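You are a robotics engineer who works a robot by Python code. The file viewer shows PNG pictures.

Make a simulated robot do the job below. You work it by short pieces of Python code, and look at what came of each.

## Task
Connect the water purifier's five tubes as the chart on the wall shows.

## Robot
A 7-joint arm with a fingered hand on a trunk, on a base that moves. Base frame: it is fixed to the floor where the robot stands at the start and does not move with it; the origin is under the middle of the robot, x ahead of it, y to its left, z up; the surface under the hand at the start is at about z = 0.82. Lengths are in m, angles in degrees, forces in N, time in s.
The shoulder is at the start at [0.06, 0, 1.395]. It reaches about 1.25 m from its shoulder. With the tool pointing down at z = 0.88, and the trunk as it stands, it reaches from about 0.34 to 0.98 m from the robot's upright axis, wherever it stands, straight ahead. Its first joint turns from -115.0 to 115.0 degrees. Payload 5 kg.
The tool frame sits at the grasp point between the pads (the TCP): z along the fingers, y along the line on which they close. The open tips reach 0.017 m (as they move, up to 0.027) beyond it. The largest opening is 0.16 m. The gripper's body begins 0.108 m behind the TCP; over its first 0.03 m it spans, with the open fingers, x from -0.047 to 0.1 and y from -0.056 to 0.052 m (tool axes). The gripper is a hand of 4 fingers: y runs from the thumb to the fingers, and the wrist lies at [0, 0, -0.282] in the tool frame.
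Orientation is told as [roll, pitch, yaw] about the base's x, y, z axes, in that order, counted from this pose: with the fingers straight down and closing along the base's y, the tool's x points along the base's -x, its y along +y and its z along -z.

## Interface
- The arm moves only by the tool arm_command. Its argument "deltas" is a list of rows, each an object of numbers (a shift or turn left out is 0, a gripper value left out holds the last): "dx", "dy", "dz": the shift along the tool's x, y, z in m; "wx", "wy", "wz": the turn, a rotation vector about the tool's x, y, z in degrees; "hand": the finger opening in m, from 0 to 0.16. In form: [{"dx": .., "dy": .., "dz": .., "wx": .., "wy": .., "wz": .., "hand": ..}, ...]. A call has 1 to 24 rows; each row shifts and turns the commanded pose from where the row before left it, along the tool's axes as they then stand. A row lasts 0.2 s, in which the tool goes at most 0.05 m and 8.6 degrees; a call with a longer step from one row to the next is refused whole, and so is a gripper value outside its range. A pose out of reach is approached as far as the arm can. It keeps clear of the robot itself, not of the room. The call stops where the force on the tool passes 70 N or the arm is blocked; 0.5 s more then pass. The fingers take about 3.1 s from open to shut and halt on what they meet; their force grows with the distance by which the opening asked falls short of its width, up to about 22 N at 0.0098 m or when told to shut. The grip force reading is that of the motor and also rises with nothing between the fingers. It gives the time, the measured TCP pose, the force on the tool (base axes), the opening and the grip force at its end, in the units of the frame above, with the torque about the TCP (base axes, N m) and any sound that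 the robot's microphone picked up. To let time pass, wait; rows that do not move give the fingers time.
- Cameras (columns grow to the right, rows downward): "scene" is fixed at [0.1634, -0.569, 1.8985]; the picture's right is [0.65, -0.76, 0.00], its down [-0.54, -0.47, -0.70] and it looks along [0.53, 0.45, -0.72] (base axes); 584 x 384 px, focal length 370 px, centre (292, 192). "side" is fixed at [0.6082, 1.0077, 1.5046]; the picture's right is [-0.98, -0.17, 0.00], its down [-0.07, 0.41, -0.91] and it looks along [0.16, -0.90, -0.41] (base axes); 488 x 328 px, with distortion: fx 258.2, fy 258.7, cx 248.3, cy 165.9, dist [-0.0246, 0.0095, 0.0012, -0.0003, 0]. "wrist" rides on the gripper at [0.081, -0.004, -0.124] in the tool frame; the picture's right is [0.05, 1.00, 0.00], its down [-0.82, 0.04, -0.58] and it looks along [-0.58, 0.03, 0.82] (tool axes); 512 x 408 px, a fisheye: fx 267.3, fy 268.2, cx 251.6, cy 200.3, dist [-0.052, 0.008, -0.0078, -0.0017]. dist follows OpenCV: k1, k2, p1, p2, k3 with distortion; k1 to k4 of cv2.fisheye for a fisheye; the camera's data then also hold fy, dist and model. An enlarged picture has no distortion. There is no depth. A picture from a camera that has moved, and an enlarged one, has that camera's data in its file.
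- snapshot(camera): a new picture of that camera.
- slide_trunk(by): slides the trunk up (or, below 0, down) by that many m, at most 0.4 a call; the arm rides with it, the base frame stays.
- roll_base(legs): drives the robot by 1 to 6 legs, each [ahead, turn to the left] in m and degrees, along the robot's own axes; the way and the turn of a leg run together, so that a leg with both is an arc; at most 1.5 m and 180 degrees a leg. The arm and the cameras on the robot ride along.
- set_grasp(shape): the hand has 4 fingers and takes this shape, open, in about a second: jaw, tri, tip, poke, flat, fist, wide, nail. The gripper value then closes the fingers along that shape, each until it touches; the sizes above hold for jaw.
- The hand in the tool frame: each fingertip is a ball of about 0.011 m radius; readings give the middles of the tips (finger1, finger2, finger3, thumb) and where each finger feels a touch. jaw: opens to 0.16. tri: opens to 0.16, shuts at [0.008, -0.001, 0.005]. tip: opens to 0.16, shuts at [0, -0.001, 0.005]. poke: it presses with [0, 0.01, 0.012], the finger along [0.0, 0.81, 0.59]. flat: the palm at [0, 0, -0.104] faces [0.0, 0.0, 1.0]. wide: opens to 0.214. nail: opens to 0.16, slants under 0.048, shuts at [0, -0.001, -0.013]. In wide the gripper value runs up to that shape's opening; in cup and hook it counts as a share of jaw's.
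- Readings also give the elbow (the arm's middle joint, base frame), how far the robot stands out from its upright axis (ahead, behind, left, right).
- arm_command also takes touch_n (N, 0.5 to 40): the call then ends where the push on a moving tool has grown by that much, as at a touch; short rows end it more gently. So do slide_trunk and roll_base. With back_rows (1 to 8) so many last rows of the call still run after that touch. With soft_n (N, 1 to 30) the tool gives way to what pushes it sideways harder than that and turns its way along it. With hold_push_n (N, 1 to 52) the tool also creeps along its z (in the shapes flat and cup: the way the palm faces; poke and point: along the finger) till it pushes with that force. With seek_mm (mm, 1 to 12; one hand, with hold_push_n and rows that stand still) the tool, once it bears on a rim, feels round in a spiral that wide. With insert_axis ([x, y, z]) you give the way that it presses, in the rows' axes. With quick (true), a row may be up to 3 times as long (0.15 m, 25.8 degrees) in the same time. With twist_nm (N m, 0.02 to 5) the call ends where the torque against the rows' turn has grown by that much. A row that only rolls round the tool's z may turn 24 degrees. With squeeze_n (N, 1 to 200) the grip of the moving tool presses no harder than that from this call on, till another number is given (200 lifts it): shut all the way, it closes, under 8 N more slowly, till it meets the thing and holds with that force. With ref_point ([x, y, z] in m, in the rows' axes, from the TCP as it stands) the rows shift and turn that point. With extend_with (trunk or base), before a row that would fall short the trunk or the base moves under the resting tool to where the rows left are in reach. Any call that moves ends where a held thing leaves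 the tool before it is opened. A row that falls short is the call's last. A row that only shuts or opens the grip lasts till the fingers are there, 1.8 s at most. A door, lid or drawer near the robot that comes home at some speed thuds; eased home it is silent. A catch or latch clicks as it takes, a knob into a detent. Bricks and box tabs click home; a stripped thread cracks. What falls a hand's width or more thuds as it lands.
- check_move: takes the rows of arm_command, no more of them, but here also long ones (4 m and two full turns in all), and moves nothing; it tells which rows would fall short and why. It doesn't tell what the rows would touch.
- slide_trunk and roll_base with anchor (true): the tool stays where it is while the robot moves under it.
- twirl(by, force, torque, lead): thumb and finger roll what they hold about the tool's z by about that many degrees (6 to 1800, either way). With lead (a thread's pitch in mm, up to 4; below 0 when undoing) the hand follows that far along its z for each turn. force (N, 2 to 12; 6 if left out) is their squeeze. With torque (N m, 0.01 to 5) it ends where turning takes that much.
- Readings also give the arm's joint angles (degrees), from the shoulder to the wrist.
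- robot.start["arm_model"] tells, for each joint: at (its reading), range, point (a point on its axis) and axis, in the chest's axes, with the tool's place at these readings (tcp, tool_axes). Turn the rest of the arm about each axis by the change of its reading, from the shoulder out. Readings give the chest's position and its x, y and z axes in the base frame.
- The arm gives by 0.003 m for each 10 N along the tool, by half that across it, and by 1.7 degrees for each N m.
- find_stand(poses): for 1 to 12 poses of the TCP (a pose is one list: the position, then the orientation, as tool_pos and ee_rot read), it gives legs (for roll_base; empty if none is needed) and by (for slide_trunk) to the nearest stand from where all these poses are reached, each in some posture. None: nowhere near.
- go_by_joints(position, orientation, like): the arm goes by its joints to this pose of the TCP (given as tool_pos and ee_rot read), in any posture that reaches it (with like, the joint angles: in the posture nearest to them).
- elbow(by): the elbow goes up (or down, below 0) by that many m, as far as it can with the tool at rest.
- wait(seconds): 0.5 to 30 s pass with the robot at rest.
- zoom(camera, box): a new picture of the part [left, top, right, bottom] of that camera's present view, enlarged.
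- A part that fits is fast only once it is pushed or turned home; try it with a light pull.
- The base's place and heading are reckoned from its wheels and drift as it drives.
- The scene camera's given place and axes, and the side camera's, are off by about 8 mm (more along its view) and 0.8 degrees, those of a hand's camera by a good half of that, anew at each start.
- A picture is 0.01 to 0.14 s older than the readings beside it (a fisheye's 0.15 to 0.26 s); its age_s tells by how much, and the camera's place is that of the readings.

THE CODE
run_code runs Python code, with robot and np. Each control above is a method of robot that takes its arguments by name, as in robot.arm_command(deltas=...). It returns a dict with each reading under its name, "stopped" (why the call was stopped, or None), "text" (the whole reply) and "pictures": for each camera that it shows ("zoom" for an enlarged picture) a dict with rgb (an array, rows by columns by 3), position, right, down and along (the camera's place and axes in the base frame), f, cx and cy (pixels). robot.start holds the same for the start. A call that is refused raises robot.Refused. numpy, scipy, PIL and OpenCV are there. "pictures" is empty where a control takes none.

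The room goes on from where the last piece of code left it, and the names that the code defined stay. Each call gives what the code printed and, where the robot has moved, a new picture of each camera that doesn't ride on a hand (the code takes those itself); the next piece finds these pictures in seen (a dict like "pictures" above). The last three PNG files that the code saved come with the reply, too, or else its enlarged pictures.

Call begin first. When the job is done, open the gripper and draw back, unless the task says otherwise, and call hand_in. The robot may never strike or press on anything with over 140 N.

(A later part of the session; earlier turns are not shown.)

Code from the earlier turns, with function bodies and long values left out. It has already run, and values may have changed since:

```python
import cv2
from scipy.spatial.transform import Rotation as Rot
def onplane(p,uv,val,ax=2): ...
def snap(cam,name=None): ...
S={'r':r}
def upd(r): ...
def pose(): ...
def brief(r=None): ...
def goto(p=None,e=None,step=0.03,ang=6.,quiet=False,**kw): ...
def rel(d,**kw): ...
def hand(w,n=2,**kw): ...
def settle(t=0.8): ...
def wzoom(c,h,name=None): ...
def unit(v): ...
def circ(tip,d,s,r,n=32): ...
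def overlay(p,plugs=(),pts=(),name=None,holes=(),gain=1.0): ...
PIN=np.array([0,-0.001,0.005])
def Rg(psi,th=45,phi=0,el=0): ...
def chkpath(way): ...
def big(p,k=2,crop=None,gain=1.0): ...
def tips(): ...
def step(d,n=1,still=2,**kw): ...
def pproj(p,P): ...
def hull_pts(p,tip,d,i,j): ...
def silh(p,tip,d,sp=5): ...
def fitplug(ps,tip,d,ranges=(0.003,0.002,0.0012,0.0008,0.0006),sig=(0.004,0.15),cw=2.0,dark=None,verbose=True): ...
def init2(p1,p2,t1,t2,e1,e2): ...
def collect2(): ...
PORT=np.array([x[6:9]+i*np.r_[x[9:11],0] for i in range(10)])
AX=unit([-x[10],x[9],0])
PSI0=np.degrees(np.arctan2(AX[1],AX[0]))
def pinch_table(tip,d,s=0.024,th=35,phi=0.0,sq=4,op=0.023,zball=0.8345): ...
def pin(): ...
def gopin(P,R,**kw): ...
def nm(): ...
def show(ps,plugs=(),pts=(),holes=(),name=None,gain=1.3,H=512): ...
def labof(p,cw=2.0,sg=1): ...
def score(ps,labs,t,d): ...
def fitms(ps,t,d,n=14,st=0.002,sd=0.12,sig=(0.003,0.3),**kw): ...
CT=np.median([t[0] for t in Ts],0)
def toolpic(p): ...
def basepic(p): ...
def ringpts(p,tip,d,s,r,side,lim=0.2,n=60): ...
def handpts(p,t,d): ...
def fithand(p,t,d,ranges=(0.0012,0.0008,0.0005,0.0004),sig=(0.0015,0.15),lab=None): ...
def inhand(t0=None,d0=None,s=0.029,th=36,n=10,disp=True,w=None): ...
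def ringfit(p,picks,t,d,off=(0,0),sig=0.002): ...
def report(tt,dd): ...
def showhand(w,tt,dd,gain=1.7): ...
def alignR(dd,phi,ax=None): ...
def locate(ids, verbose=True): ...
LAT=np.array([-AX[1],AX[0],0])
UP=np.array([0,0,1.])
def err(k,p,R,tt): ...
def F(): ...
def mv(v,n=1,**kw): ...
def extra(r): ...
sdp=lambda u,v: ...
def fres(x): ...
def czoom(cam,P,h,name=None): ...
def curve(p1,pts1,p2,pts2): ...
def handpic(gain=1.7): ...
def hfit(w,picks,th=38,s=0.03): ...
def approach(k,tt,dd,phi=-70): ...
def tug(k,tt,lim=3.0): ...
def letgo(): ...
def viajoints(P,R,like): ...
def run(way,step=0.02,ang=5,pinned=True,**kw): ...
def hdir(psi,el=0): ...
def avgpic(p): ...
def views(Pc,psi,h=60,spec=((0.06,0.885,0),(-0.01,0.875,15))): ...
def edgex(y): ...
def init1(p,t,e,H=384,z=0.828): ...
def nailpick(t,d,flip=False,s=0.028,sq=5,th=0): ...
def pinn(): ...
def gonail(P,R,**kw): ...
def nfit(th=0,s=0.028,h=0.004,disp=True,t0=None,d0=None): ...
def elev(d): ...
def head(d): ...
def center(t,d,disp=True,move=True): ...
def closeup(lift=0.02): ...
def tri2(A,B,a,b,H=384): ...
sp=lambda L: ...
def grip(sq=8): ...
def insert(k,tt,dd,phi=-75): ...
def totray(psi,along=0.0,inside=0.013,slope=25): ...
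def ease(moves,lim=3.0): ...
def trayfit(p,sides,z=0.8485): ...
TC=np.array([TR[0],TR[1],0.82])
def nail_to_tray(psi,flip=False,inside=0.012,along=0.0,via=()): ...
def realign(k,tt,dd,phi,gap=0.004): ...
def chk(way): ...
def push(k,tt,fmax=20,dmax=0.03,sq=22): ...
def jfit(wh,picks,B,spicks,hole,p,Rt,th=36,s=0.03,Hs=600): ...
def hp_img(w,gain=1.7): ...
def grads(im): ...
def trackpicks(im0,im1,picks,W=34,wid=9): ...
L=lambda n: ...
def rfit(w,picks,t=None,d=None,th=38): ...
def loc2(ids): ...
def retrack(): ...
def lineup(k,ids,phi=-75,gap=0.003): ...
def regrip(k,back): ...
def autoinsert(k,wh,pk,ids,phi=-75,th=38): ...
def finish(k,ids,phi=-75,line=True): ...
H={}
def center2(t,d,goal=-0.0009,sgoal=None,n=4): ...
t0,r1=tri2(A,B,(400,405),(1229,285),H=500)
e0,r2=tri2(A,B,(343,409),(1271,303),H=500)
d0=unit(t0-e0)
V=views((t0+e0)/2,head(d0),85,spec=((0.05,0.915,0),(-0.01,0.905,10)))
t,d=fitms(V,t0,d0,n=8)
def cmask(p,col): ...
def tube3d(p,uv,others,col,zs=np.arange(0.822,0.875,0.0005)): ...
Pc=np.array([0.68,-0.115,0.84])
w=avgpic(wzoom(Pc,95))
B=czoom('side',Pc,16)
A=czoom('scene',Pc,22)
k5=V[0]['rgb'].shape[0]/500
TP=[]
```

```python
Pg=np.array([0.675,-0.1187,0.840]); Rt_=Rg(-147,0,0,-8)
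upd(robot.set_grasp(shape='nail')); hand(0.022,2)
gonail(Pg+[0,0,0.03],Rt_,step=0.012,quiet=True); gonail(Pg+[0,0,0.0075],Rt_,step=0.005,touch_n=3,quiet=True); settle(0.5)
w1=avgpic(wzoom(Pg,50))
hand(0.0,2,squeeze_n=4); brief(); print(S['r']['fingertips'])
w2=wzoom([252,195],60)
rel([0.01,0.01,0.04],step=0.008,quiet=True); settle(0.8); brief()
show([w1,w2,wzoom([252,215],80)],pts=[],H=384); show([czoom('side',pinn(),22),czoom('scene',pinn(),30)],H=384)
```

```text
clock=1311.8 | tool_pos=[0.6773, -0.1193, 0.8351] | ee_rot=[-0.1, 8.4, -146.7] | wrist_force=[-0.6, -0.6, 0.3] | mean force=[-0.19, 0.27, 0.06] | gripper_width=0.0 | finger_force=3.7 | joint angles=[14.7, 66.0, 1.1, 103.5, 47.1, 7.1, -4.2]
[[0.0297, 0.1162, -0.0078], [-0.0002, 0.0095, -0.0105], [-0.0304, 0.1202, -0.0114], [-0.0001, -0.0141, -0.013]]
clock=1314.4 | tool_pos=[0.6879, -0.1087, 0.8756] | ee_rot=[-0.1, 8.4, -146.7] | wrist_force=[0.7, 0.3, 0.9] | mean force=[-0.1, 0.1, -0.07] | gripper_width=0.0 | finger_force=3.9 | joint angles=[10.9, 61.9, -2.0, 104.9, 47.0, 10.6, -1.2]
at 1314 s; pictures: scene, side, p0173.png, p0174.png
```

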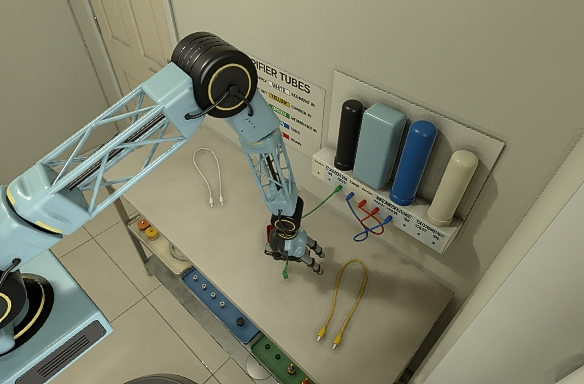

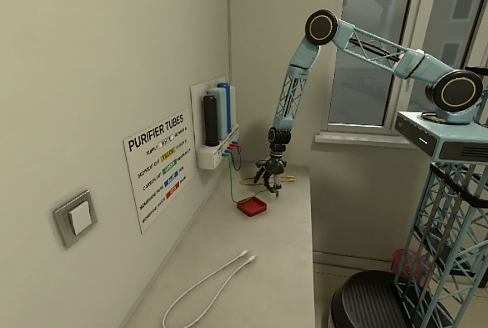

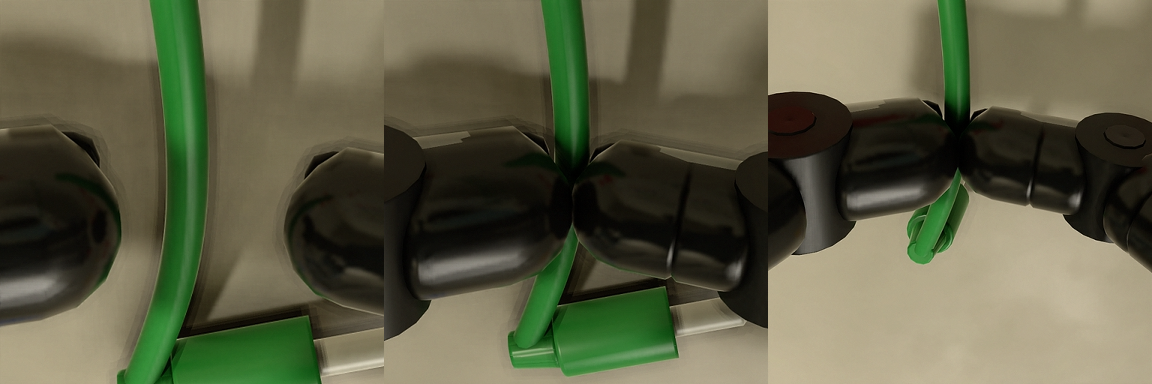

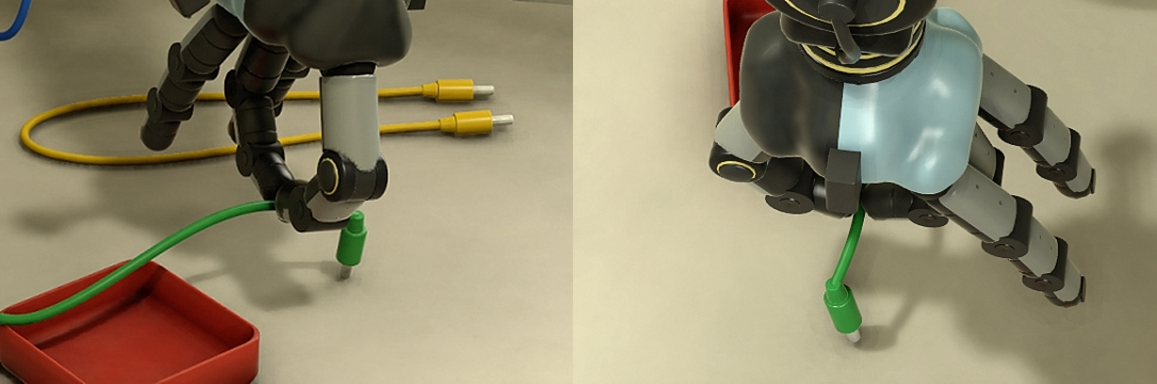

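```python
Bq=czoom('side',pinn(),22); Aq=czoom('scene',pinn(),30)
E,r1=tri2(Bq,Aq,(357,218),(836,287)); T,r2=tri2(Bq,Aq,(346,275),(855,340)); print(E,r1,T,r2,pinn(),E-pinn())
Ef=TC+hdir(225.6)*(0.0535+0.014)+hdir(-44.4)*0.018; print('Ef',Ef)
Tt=Ef+hdir(-110)*0.036
dE=E-pinn(); Rn=pose()[1]; R2=Rg(-138,0,0,-8); dE2=R2@Rn.T@dE
rel([0,0,0.008],step=0.008,quiet=True)
gonail(np.r_[(Tt-dE2)[:2],pinn()[2]],R2,step=0.008,ang=3,quiet=True); settle(1.5)
Bq=czoom('side',pinn(),22); Aq=czoom('scene',pinn(),30); show([Bq,Aq],pts=[np.r_[Tt[:2],0.82],np.r_[Ef[:2],0.853]],H=384)
```

```text
[ 0.6451 -0.1258  0.8659] [0.0004, 0.0004] [ 0.6493 -0.1357  0.8214] [0.0009, 0.0009] [ 0.6858 -0.1089  0.8885] [-0.0406 -0.0169 -0.0225]
Ef [ 0.7237 -0.0748  0.82  ]
at 1320 s; pictures: scene, side, p0175.png
```

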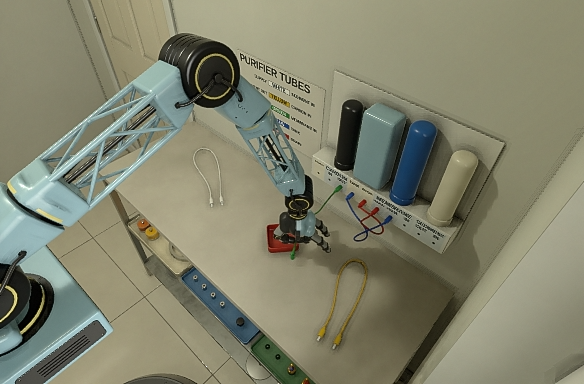

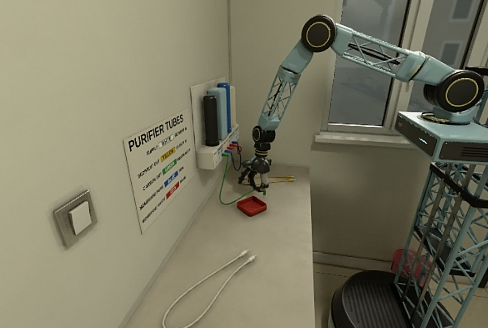

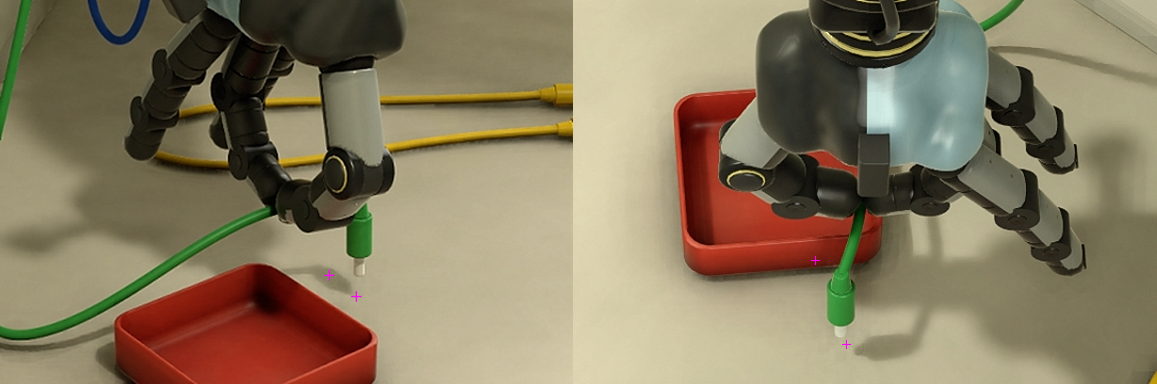

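```python
E,r1=tri2(Bq,Aq,(362,205),(841,274)); T,r2=tri2(Bq,Aq,(359,274),(841,335)); print(E,T,r1,r2)
dz=T[2]-0.8205; P0=pinn()-[0,0,dz+0.003]
gonail(P0,R2,step=0.004,quiet=True)
u=unit((Ef-T)*[1,1,0]); L_=np.linalg.norm((Ef-T)[:2]); print(head(-u),L_)
for a in np.radians([14,28,40,50]):
    gonail(P0+u*0.046*np.sin(a)+[0,0,0.046*(np.cos(a)-1)],R2,step=0.006,quiet=True)
settle(0.8); brief()
Bq=czoom('side',pinn(),22); Aq=czoom('scene',pinn(),30); show([Bq,Aq],pts=[np.r_[Tt[:2],0.82],np.r_[Ef[:2],0.853]],H=384)
```

```text
[ 0.7097 -0.1049  0.8828] [ 0.7084 -0.1088  0.8341] [0.0005, 0.0005] [0.0015, 0.0015]
-114.23426999200402 0.0372357760332965
clock=1328.2 | tool_pos=[0.7672, -0.0538, 0.8485] | ee_rot=[0.2, 8.2, -137.8] | wrist_force=[-0.3, -0.9, 0.8] | mean force=[-0.04, 0.16, 0.16] | gripper_width=0.0 | finger_force=3.8 | joint angles=[0.2, 68.2, -8.8, 91.7, 45.2, 19.8, 2.0]
at 1328 s; pictures: scene, side, p0176.png
```

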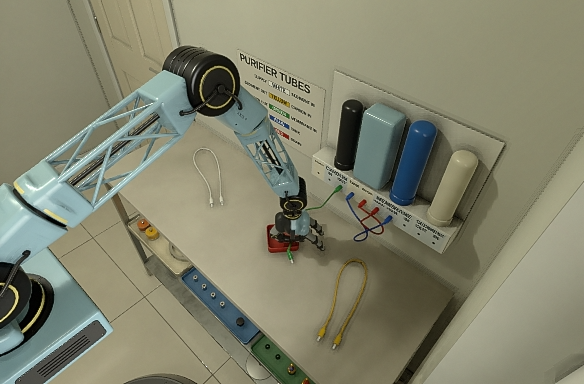

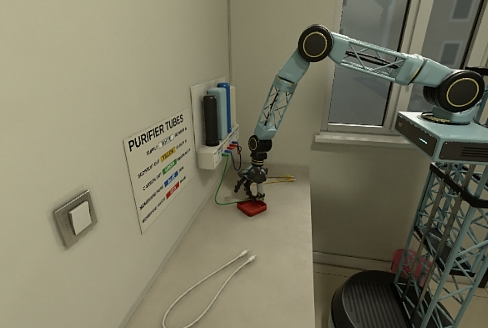

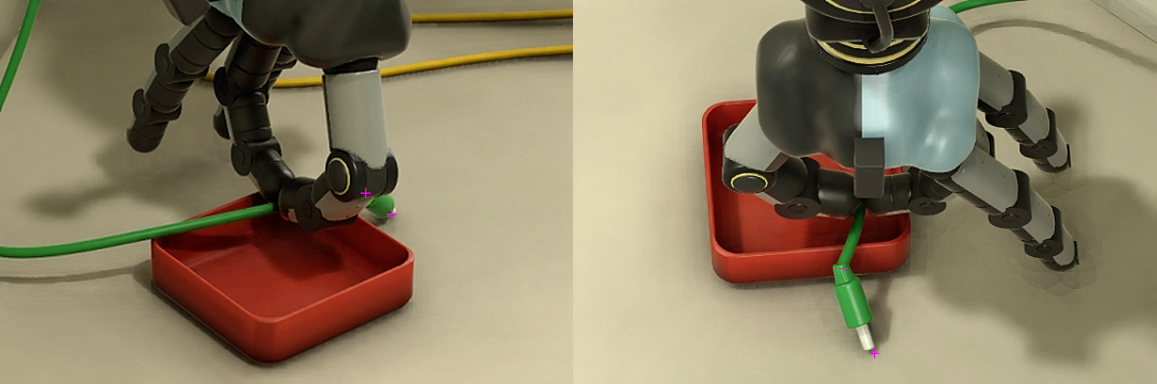

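```python
step([0,0,-0.002]); hand(0.008,1); hand(0.02,1); settle(0.7); rel([0,0,0.04],step=0.008,quiet=True)
upd(robot.set_grasp(shape='tip')); hand(0.05,1); settle(0.5)
Pc=np.array([0.717,-0.09,0.84])
V=views(Pc,-114,60,spec=((0.0,0.89,0),(0.07,0.895,0)))
B=czoom('side',Pc,18); A=czoom('scene',[0.76,-0.05,0.86],45)
show(V+[B],H=384); show([A],H=450)
```

```text
clock=1339.7 | tool_pos=[0.7175, -0.09, 0.8963] | ee_rot=[-0.2, 0.0, -113.9] | wrist_force=[-0.5, -0.2, -0.9] | gripper_width=0.0503 | finger_force=0.2 | joint angles=[-2.4, 62.9, -13.5, 97.4, 31.3, 23.6, -9.1]
clock=1341.9 | tool_pos=[0.6897, -0.1544, 0.9006] | ee_rot=[-0.2, 0.1, -114.0] | wrist_force=[-0.7, 0.3, -0.2] | gripper_width=0.0503 | finger_force=0.1 | joint angles=[4.5, 61.5, -12.0, 100.2, 29.9, 21.7, -14.4]
at 1343 s; pictures: scene, side, p0177.png, p0178.png
```

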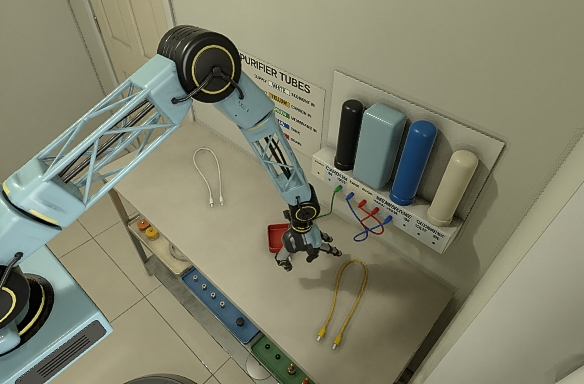

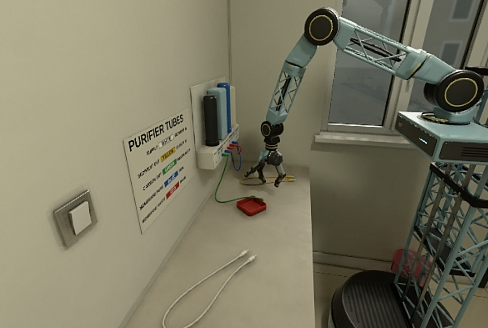

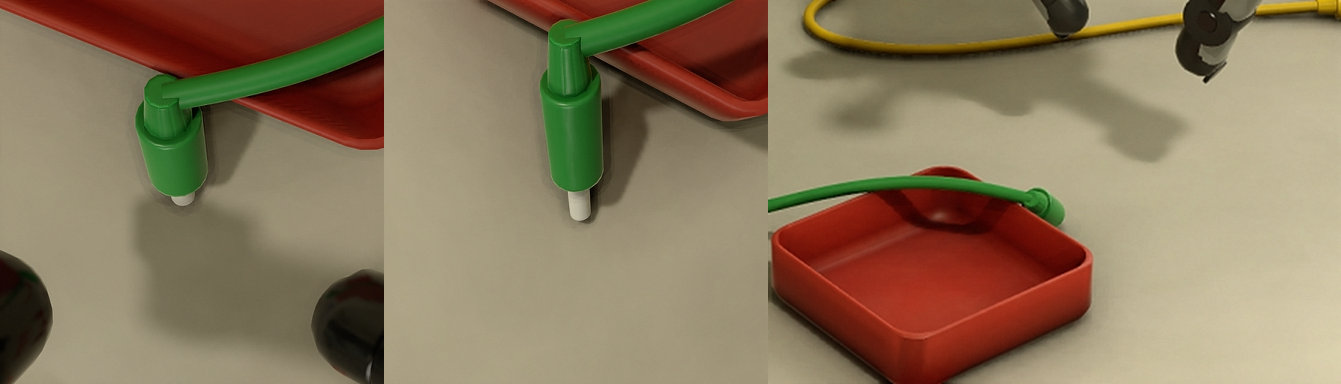

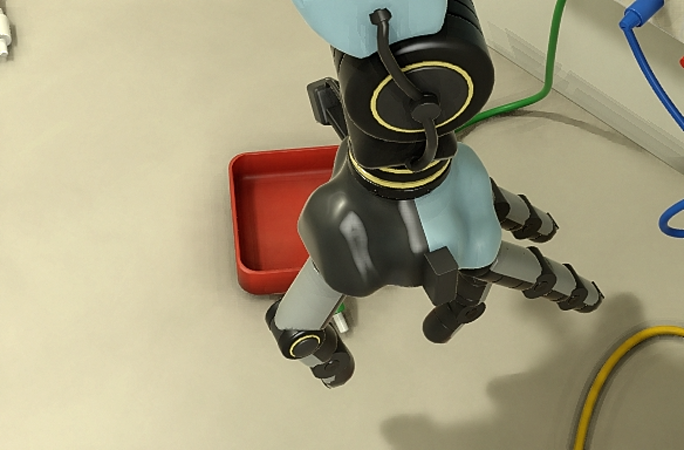

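```python
k3=V[0]['rgb'].shape[0]/384
t0,d0=init2(V[0],V[1],np.array([182,196])*k3,np.array([580-384,214])*k3,np.array([160,92])*k3,np.array([565-384,32])*k3); print(head(d0),elev(d0))
t,d=fitms(V+[B],t0,d0,n=8,st=0.001,sd=0.05)
show(V+[B],[(t,d)],H=384)
G=t-d*0.028; R=Rg(head(d),41,14,elev(d)); print('G',G,'wall dist',(G-TC)@hdir(225.6)-0.0535,'along',(G-TC)@hdir(-44.4)); hand(0.024,2)
run([(G+[0,0,0.035],R)],step=0.012)
gopin(G,R,step=0.004,touch_n=2.5,quiet=True); brief(); print(tips())
tt,dd=center2(t,d,goal=-0.0004,sgoal=0.0282); brief()
```

```text
init [ 0.7157 -0.093   0.8243] [ 0.7246 -0.0576  0.857 ] [0.0012, 0.0012] [0.0013, 0.0013] 0.04893244917915577
-104.07619784902218 -41.823680704608414
scores [np.float64(0.69), np.float64(0.69), np.float64(0.69), np.float64(0.69), np.float64(0.69)] tip [ 0.7169 -0.0931  0.8259] d [-0.1775 -0.6936 -0.6981] heading -104.4 elev -44.3
G [ 0.7218 -0.0737  0.8454] wall dist 0.014543045440217707 along 0.015888043458865738
clock=1346.7 | tool_pos=[0.7215, -0.0739, 0.8847] | ee_rot=[10.3, 4.0, -113.6] | wrist_force=[0.0, -0.1, 0.6] | gripper_width=0.0238 | finger_force=0.1 | joint angles=[5.6, 61.2, -1.5, 104.7, 33.5, 3.7, -15.4]
clock=1349.0 | tool_pos=[0.7215, -0.0737, 0.8506] | ee_rot=[10.2, 4.1, -113.5] | wrist_force=[0.9, 0.2, -0.6] | gripper_width=0.0238 | finger_force=0.0 | joint angles=[6.6, 64.9, -0.1, 102.6, 33.0, 1.9, -15.6]
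[[ 0.8422 -0.0965  0.8895]
 [ 0.7426 -0.0822  0.8494]
 [ 0.8178 -0.1508  0.8848]
 [ 0.6994 -0.064   0.8424]]
scores [np.float64(0.75), np.float64(0.66), np.float64(0.53), np.float64(0.5), np.float64(0.5)] tip [-0.0193 -0.0035  0.0278] d [-0.6841  0.0102  0.7293] heading 179.1 elev 46.8
s 0.0303 across 1.64 mm, y -2.83 mm
scores [np.float64(0.49), np.float64(0.46), np.float64(0.44), np.float64(0.44), np.float64(0.24)] tip [-0.0185 -0.0037  0.0187] d [-0.8414 -0.1203  0.5268] heading -171.9 elev 31.8
s 0.0259 across 3.24 mm, y 0.50 mm
scores [np.float64(0.85), np.float64(0.81), np.float64(0.81), np.float64(0.55), np.float64(0.51)] tip [-0.0204 -0.0009  0.0218] d [-0.7262  0.0071  0.6874] heading 179.4 elev 43.4
s 0.0290 across -1.18 mm, y -0.01 mm
scores [np.float64(0.92), np.float64(0.84), np.float64(0.82), np.float64(0.75), np.float64(0.68)] tip [-0.0194 -0.0008  0.0189] d [-0.7773 -0.0015  0.6291] heading -179.9 elev 39.0
s 0.0270 across -0.28 mm, y 0.37 mm
clock=1352.6 | tool_pos=[0.7217, -0.071, 0.8461] | ee_rot=[10.2, 4.0, -113.6] | wrist_force=[0.4, -0.2, -0.9] | mean force=[0.37, -0.07, 0.04] | gripper_width=0.0238 | finger_force=0.1 | joint angles=[6.6, 65.3, 0.1, 102.5, 33.0, 1.4, -15.5]
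at 1353 s; pictures: scene, side, p0179.png, p0180.png
```

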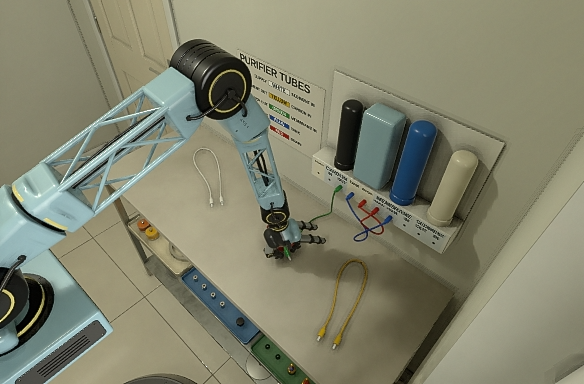

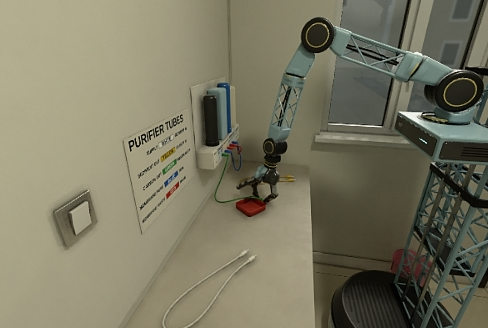

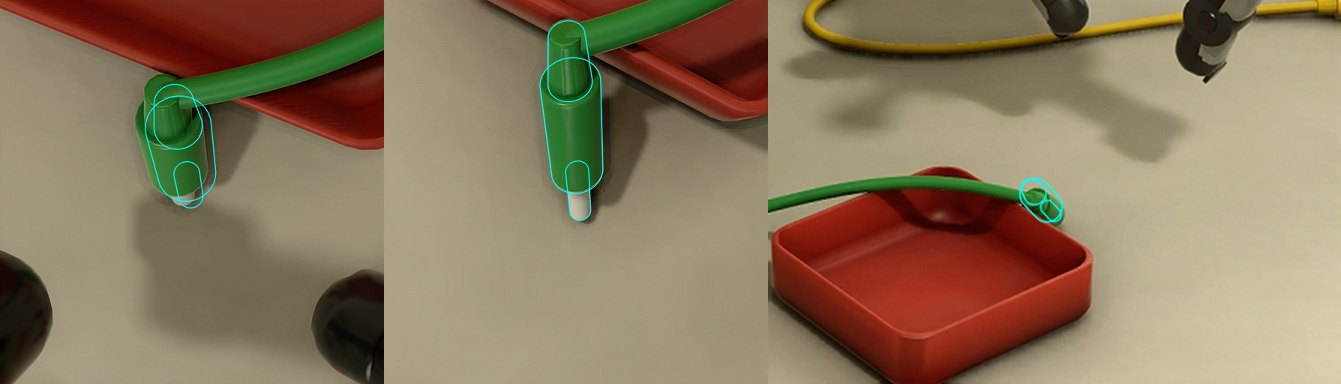

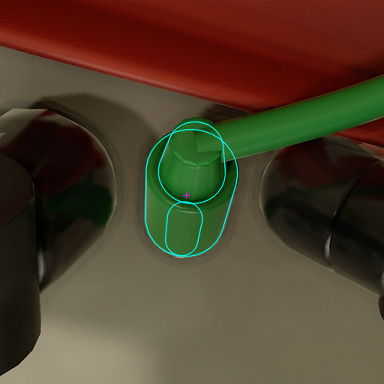

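```python
wh=handpic(2.0)
def tests(k): return [(PORT[k]-AX*0.012,Rg(PSI0,41,-75)),(PORT[k]-AX*0.012,Rg(PSI0,36,-75,-8)),(PORT[k]-AX*0.012,Rg(PSI0,44,-75,8))]
way=[(pin()+[0,-0.01,0.05],Rg(-100,41,5,-35)),(np.array([0.72,-0.20,0.98]),Rg(-60,41,-20,-15)),(np.array([0.745,-0.345,1.045]),Rg(-10,41,-70,0)),(PORT[7]-AX*0.046,Rg(PSI0,41,-75))]
chk(way+tests(7))
show([czoom('scene',pin(),14),czoom('side',pin(),10)],[(t,d)],[pin()],H=384)
```

```text
12 every row is in reach
fingertips at the last pose, as now bent (base frame): [[0.892, -0.336, 0.917], [0.913, -0.358, 1.022], [0.934, -0.297, 0.935], [0.905, -0.369, 1.067]]
at 1353 s; pictures: scene, side, p0181.png, p0182.png
```

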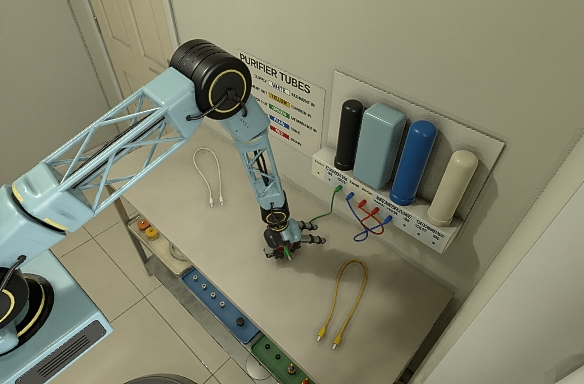

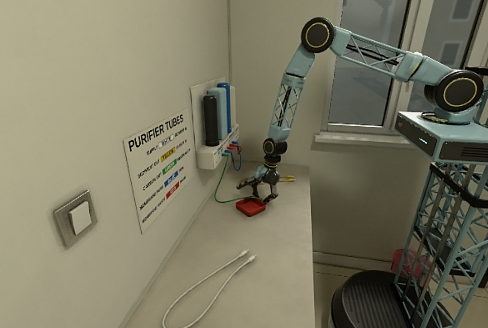

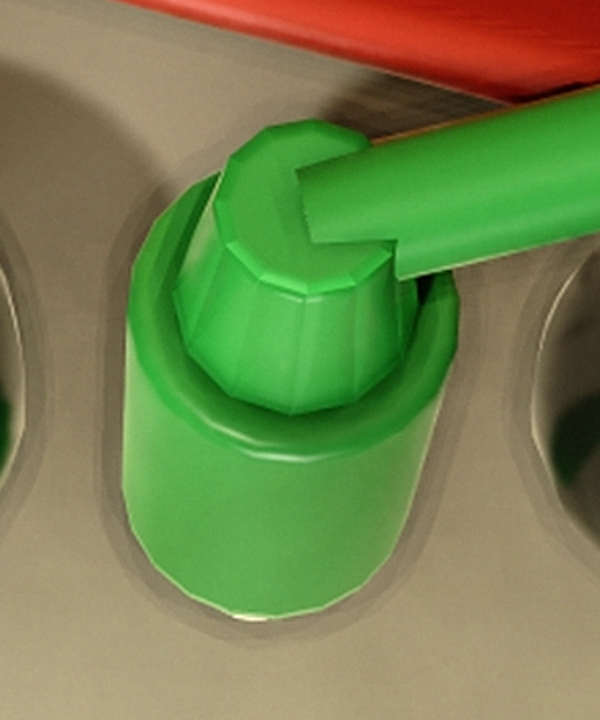

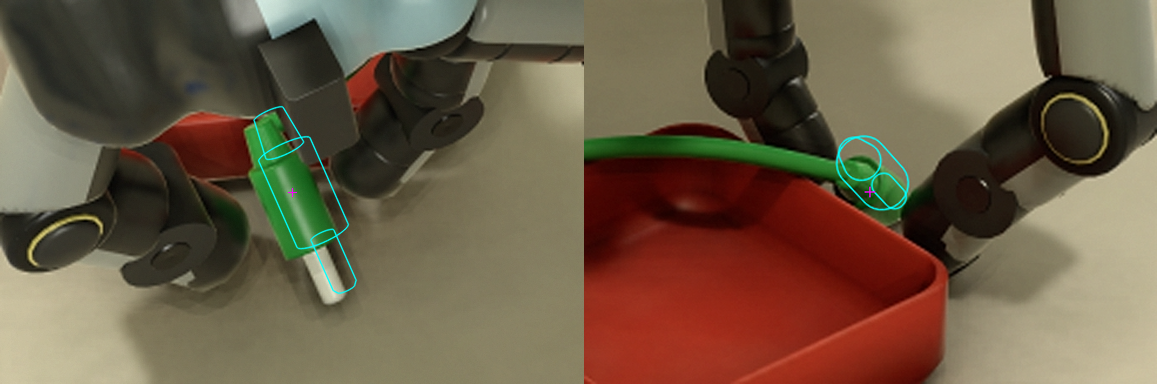

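```python
pk={'front':[(123,487),(131,530),(165,580),(215,610),(270,618),(325,607),(370,575),(397,535)],'rear':[(217,174),(170,205),(135,265),(128,310),(150,385),(200,435),(265,460),(330,460),(390,440),(440,385),(459,315)],'boot':[(368,143),(320,119),(270,126),(232,157),(215,202),(222,245),(258,281),(305,295),(355,288),(390,262)]}
def across(tt,dd):
    s_=(tt-PIN)@dd; off=tt-dd*s_-PIN; nn=unit(np.cross(dd,[0,1,0])); nn*=np.sign(nn[2]); return s_,off@nn,off[1],nn
def center3(wh,pk,goal=-0.0006,sgoal=0.0282,n=4,th=39):
    H['im']=hp_img(wh); H['pk']=pk; H['tt'],H['dd']=rfit(wh,pk,th=th)
    for i in range(n):
        s_,o,y_,nn=across(H['tt'],H['dd']); print('s %.4f across %.2f y %.2f'%(s_,o*1000,y_*1000))
        if (abs(o-goal)<0.00035 and abs(y_-0.0005)<0.0012 and abs(s_-sgoal)<0.0012) or i==n-1: break
        mvv=(nn*(o-goal)+np.array([0,y_-0.0005,0])+H['dd']*(s_-sgoal))*0.85; ds=(s_-sgoal)*0.85
        step(pose()[1]@mvv,n=1,still=1); settle(0.5); H['tt']=H['tt']-mvv; s1=across(H['tt'],H['dd'])[0]
        if not retrack(): print('lost'); break
        v=unit(H['tt']-H['dd']*0.028-CT); H['tt']=H['tt']+v*(s1-across(H['tt'],H['dd'])[0])/(v@H['dd'])   # tracking can't see the change of size
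center3(wh,pk); brief()
p0,Rn=pose(); showhand(H.get('last',wh),H['tt'],H['dd']); show([czoom('scene',pin(),14)],[(p0+Rn@H['tt'],Rn@H['dd'])],[pin()],H=384)
```

```text
rms px 1.5288903368195337
tip [-0.023  -0.0009  0.0227] theta 36.7 yaw -0.8 s 0.0290 off [0.0002 0.0005 0.0003]
s 0.0290 across 0.41 y 0.49
{'front': ([2, 18], 0.93), 'rear': ([2, 19], 0.93), 'boot': ([3, 19], 0.92)} t 1353.6
rms px 1.5750676076539722
tip [-0.0239 -0.0008  0.0221] theta 36.4 yaw -0.8 s 0.0293 off [-0.0002  0.0006 -0.0003]
s 0.0283 across -0.78 y 0.58
clock=1353.6 | tool_pos=[0.7214, -0.0707, 0.8453] | ee_rot=[10.2, 4.0, -113.6] | wrist_force=[-0.5, -0.3, 0.7] | mean force=[-0.17, 0.14, 0.46] | gripper_width=0.0238 | finger_force=0.0 | joint angles=[6.6, 65.5, 0.1, 102.4, 33.0, 1.3, -15.5]
at 1354 s; pictures: scene, side, p0183.png, p0184.png
```

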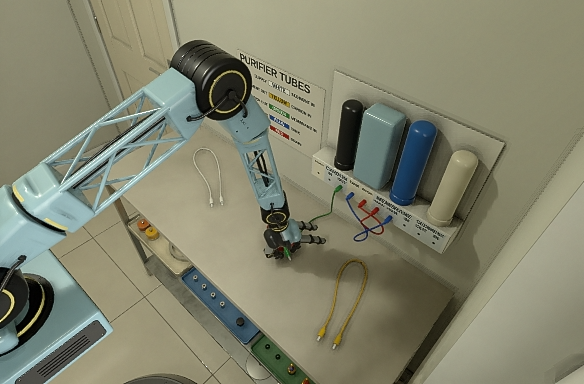

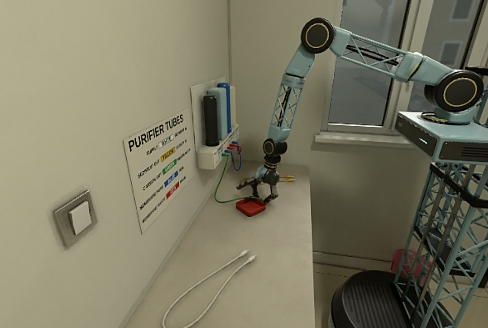

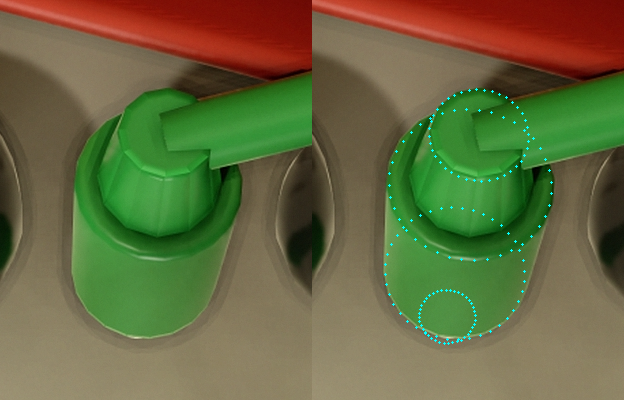

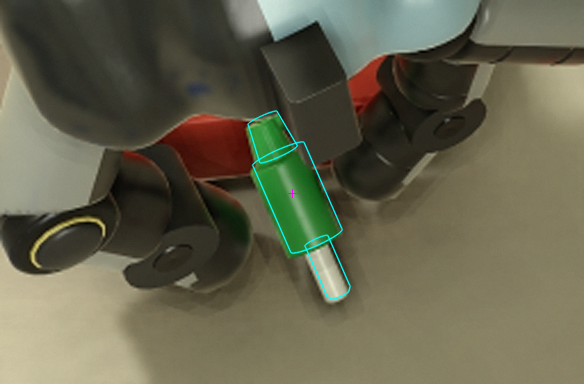

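```python
way[0]=(pin()+[0,-0.01,0.05],way[0][1])
way[2]=(np.array([0.745,-0.35,1.045]),Rg(-8,38,-72,0)); way[3]=(PORT[7]-AX*0.046,Rg(PSI0,38,-75))
if grip(8):
    if run(way[:3],step=0.024,ang=7):
        A1=czoom('scene',[0.8,-0.27,0.98],55)
        gopin(PORT[7]-AX*0.10,way[3][1],step=0.024,quiet=True); f=S['r']['wrist_force']; print(f)
        if np.linalg.norm(f)<4 and S['r']['gripper_width']>0.008:
            gopin(*way[3],step=0.015,quiet=True)
        settle(0.5); brief()
        wh=handpic(); show([A1,czoom('scene',[0.85,-0.3,1.0],50)],H=450)
```

```text
grip 1355.8 0.0092 7.9 [None, [0.0, 0.0086, 0.0054], None, [-0.001, -0.0071, 0.0039]]
clock=1363.5 | tool_pos=[0.7436, -0.3463, 1.0468] | ee_rot=[-75.9, -10.6, 28.8] | wrist_force=[0.6, -0.3, -1.6] | gripper_width=0.0093 | finger_force=8.1 | joint angles=[-42.8, 104.6, -66.9, 110.3, 27.1, -14.7, -87.4]
    touch [None, [0.0005, 0.0082, 0.0052], None, [-0.0003, -0.0062, 0.0038]]
[-0.1, 0.3, 0.4]
clock=1367.1 | tool_pos=[0.8714, -0.3556, 1.0439] | ee_rot=[-78.3, -9.1, 35.8] | wrist_force=[-0.4, 0.6, 0.0] | mean force=[-0.41, 0.01, 0.01] | gripper_width=0.0093 | finger_force=8.0 | joint angles=[-35.1, 106.8, -72.6, 93.5, 37.7, -11.5, -102.5]
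    touch [None, [0.0005, 0.0083, 0.0065], None, [-0.0006, -0.0075, 0.004]]
at 1367 s; pictures: scene, side, p0185.png, p0186.png
```

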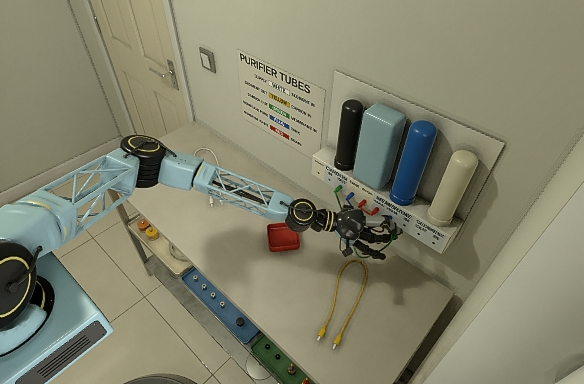

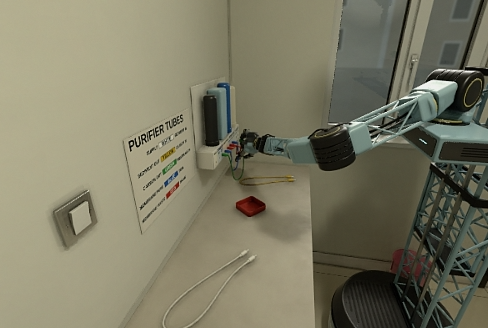

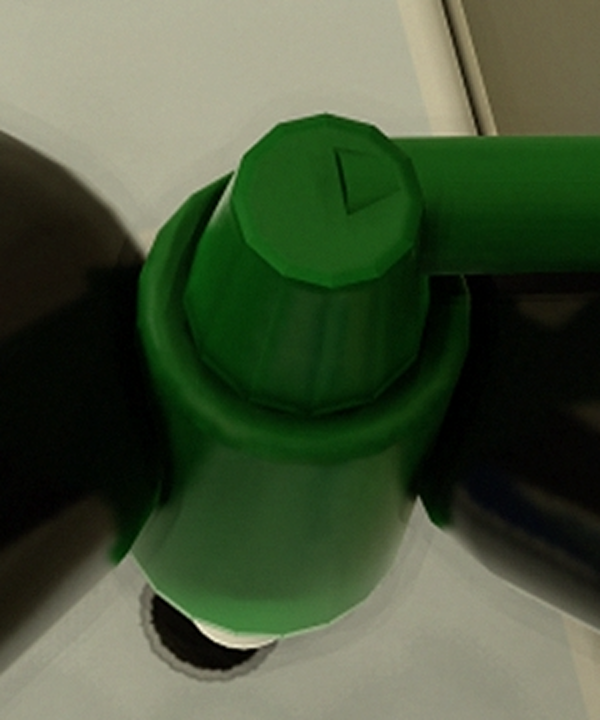

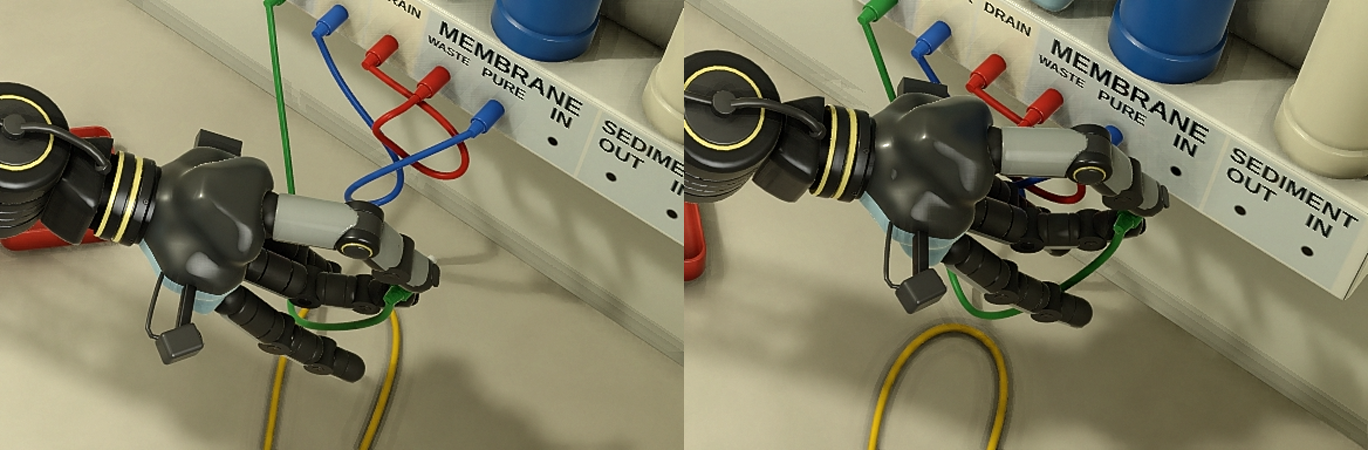

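```python
pk={'front':[(132,555),(160,595),(200,622),(240,633),(283,635),(325,624),(358,605),(385,575)],'rear':[(230,175),(190,200),(155,243),(138,295),(147,355),(195,420),(250,452),(315,463),(380,450),(435,412),(460,365),(469,310)],'boot':[(372,124),(325,114),(277,124),(243,155),(231,200),(243,245),(280,278),(328,289),(376,279),(412,248),(424,200),(410,157)],'tip':[(196,624),(215,640),(245,648),(272,643)]}
ok=autoinsert(7,wh,pk,[8,9],-75,th=35); print(ok); brief()
show([H['last'],czoom('side',PORT[7]-AX*0.015,14),czoom('scene',PORT[7]-AX*0.05,45)],H=384)
```

```text
rms px 1.2164077982488517
tip [-0.0234 -0.0012  0.021 ] theta 34.8 yaw -1.8 s 0.0283 off [-0.0002  0.0007 -0.0002]
clock=1368.7 | tool_pos=[0.8873, -0.3586, 1.0448] | ee_rot=[-77.1, -6.7, 33.0] | wrist_force=[-5.0, 2.6, -3.1] | mean force=[-4.66, 3.01, -3.36] | gripper_width=0.0093 | finger_force=7.6 | joint angles=[-34.2, 107.2, -74.9, 89.9, 37.1, -4.9, -103.6]
    touch [None, [0.0007, 0.007, 0.0063], None, [0.0002, -0.0072, 0.0042]]
False
clock=1368.7 | tool_pos=[0.8873, -0.3586, 1.0448] | ee_rot=[-77.1, -6.7, 33.0] | wrist_force=[-5.0, 2.6, -3.1] | mean force=[-4.66, 3.01, -3.36] | gripper_width=0.0093 | finger_force=7.6 | joint angles=[-34.2, 107.2, -74.9, 89.9, 37.1, -4.9, -103.6]
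    touch [None, [0.0007, 0.007, 0.0063], None, [0.0002, -0.0072, 0.0042]]
at 1369 s; pictures: scene, side, p0187.png
```

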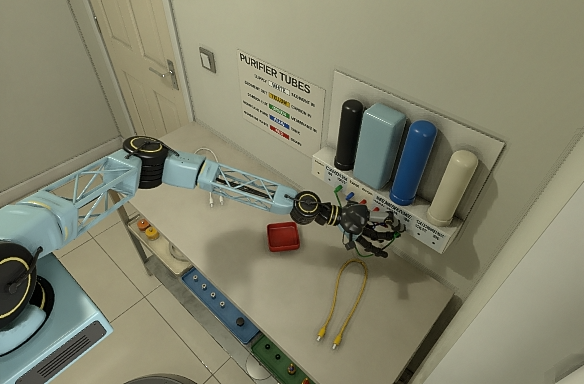

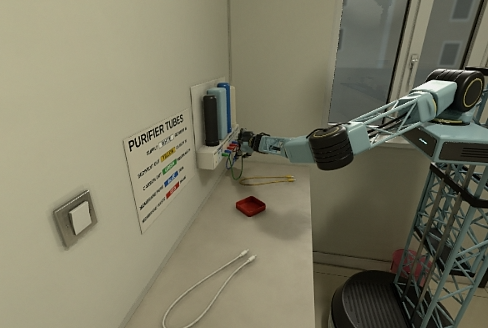

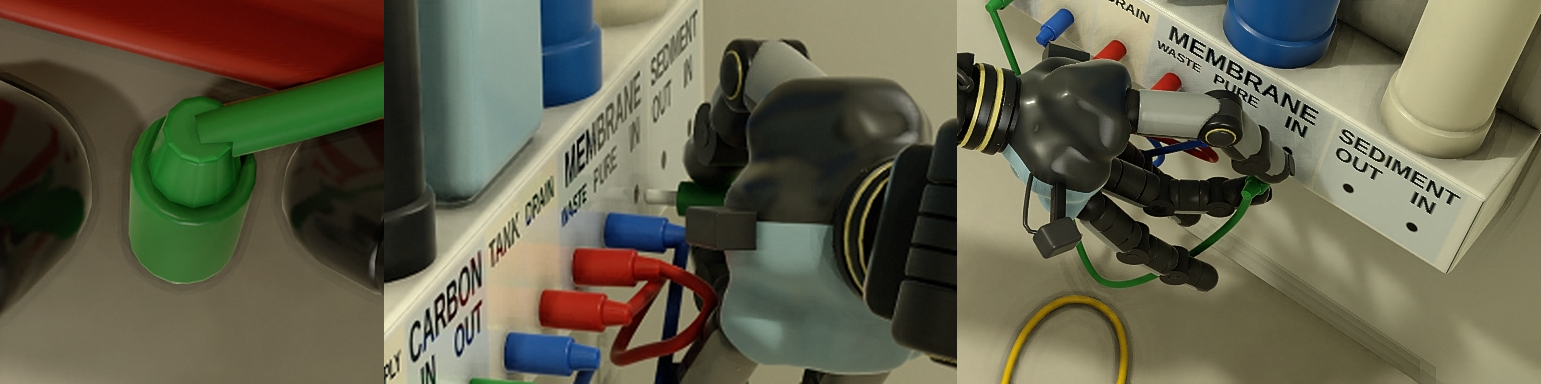

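```python
r=S['r']; print({k:v for k,v in r.items() if 'torque' in k})
f=np.array(F()); tq=np.array([v for k,v in r.items() if 'torque' in k][0],float); p0,Rn=pose()
c=np.cross(f,tq)/(f@f)
for a in (-0.06,-0.03,0,0.03,0.06):
    P=p0+c+unit(f)*a; e=P-PORT[7]; print('ax %.3f lat %.3f up %.3f'%(e@AX,e@LAT,e[2]),'tool',np.round(Rn.T@(P-p0),3))
wf=snap('wrist'); Bz=czoom('side',PORT[5]-AX*0.04,12)
mv([-0.008,0,0],n=1,still=2); brief()
show([wf,Bz],H=500,gain=1.6)
```

```text
{'wrist_torque': [-0.31, 0.03, 0.48]}
ax 0.044 lat 0.058 up 0.049 tool [-0.1   -0.036 -0.009]
ax 0.021 lat 0.071 up 0.033 tool [-0.087 -0.017 -0.029]
ax -0.001 lat 0.084 up 0.018 tool [-0.074  0.002 -0.048]
ax -0.023 lat 0.096 up 0.002 tool [-0.061  0.02  -0.067]
ax -0.046 lat 0.109 up -0.013 tool [-0.048  0.039 -0.087]
clock=1370.1 | tool_pos=[0.8779, -0.3593, 1.0444] | ee_rot=[-76.9, -6.9, 32.6] | wrist_force=[-1.6, 1.1, -0.9] | mean force=[-2.12, 0.68, -0.83] | gripper_width=0.0093 | finger_force=7.7 | joint angles=[-34.6, 106.6, -74.1, 91.0, 36.8, -5.5, -103.4]
    touch [None, [0.0003, 0.0079, 0.006], None, [0.0001, -0.007, 0.0037]]
at 1370 s; pictures: scene, side, p0188.png
```

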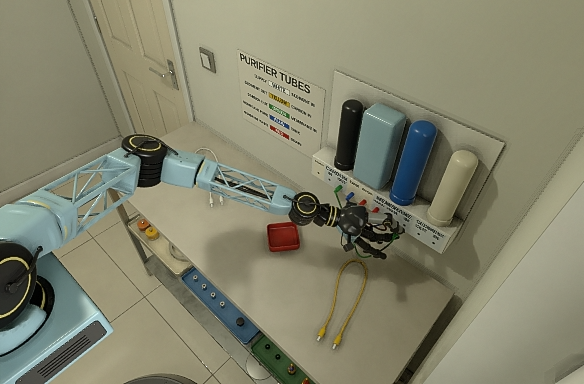

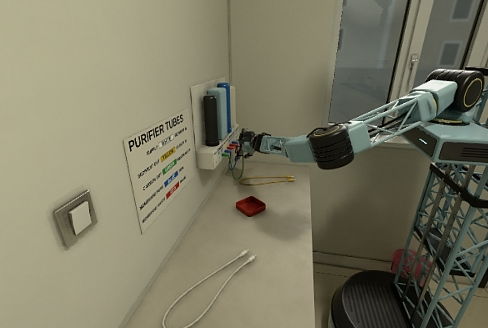

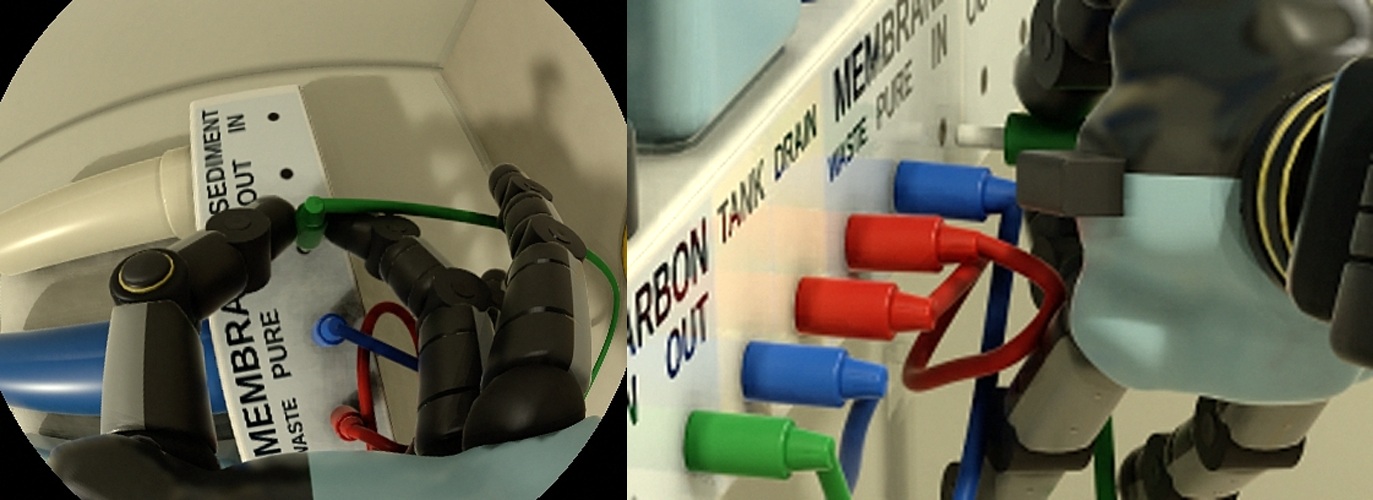

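```python
k=7; dfake=Rot.from_euler('y',9,degrees=True).apply(H['dd']); print(np.degrees(np.arctan2(dfake[2],-dfake[0])))
R=alignR(dfake,-78); tt=H['tt']
goto(PORT[k]-AX*0.008-R@tt,R,step=0.008,ang=3.5,quiet=True); mv([0.004,0,0],still=3); print(np.round(F(),1))
good=False
for it in range(3):
    if not retrack(): break
    tt=H['tt']; p,Rt,n=loc2([8,9]); e=err(k,p,Rt,tt); print('tip err mm',np.round(e*1000,1),np.round(F(),1)); S['depth']=e[0]
    if np.hypot(e[1],e[2])>0.0004: mv([0,-e[1],-e[2]],still=2)
    if np.hypot(e[1],e[2])<0.0012: good=n>0; break
if good:
    f0=F(); cmd=S['depth']; dw=pose()[1]@H['dd']
    while cmd<0.0035:
        step(dw*0.0018 if cmd>-0.001 else AX*0.0018,still=2); cmd+=0.0018; f=F()-f0; print('cmd %.1f depth %.1f'%(cmd*1000,err(k,*pose(),tt)[0]*1000),np.round(f,1))
        if f[0]<-4.5: good=False; mv([-0.005,0,0],still=2); print('blocked'); break
if good:
    e=err(k,*pose(),PIN+[0,0.0007,0])+(p-pose()[0])@np.array([AX,LAT,UP]).T*0; print('pinch off axis',e)
    mv([0.002,-e[1],0],n=3,still=2); print(np.round(F()-f0,1))
    retrack()
brief(); show([H['last'],czoom('side',PORT[7]-AX*0.015,10)],H=450,gain=1.6)
```

```text
43.79225450252137
[ 0.5 -0.1 -0.2]
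{'front': ([0, 2], 0.84), 'rear': ([-1, -3], 0.87), 'boot': ([-1, -5], 0.87)} t 1372.2
rms px 1.0906924887230105
tip [-0.0237 -0.0013  0.0207] theta 34.0 yaw -1.9 s 0.0284 off [-0.0002  0.0007 -0.0002]
holes [8, 9] corr mm [-0.5  0.7 -0.6]
tip err mm [-2.1  0.7  0.4] [ 0.5 -0.1 -0.2]
cmd -0.3 depth -0.9 [ 0.1  0.1 -0.3]
cmd 1.5 depth 0.5 [-0.1 -0.1 -0.2]
cmd 3.3 depth 4.6 [0.  0.2 0.1]
cmd 5.1 depth 3.7 [-1.9 -0.1 -0.8]
pinch off axis [-0.0244 -0.0033  0.0003]
[-3.3 -1.8 -0.3]
{'front': ([1, -18], 0.77), 'rear': ([2, 12], 0.85), 'boot': ([3, 29], 0.74)} t 1377.1
rms px 1.3991156670712357
tip [-0.0236 -0.0012  0.0241] theta 38.0 yaw -2.2 s 0.0303 off [0.0003 0.0009 0.0004]
clock=1377.1 | tool_pos=[0.8948, -0.3616, 1.0444] | ee_rot=[-79.9, -7.1, 41.0] | wrist_force=[-3.6, -2.4, 0.5] | mean force=[-3.48, -1.7, -0.52] | gripper_width=0.0091 | finger_force=7.8 | joint angles=[-32.8, 107.3, -72.7, 91.7, 36.8, -17.0, -104.9]
    touch [None, [0.0005, 0.0078, 0.0057], None, [-0.0001, -0.0071, 0.0035]]
at 1377 s; pictures: scene, side, p0189.png
```

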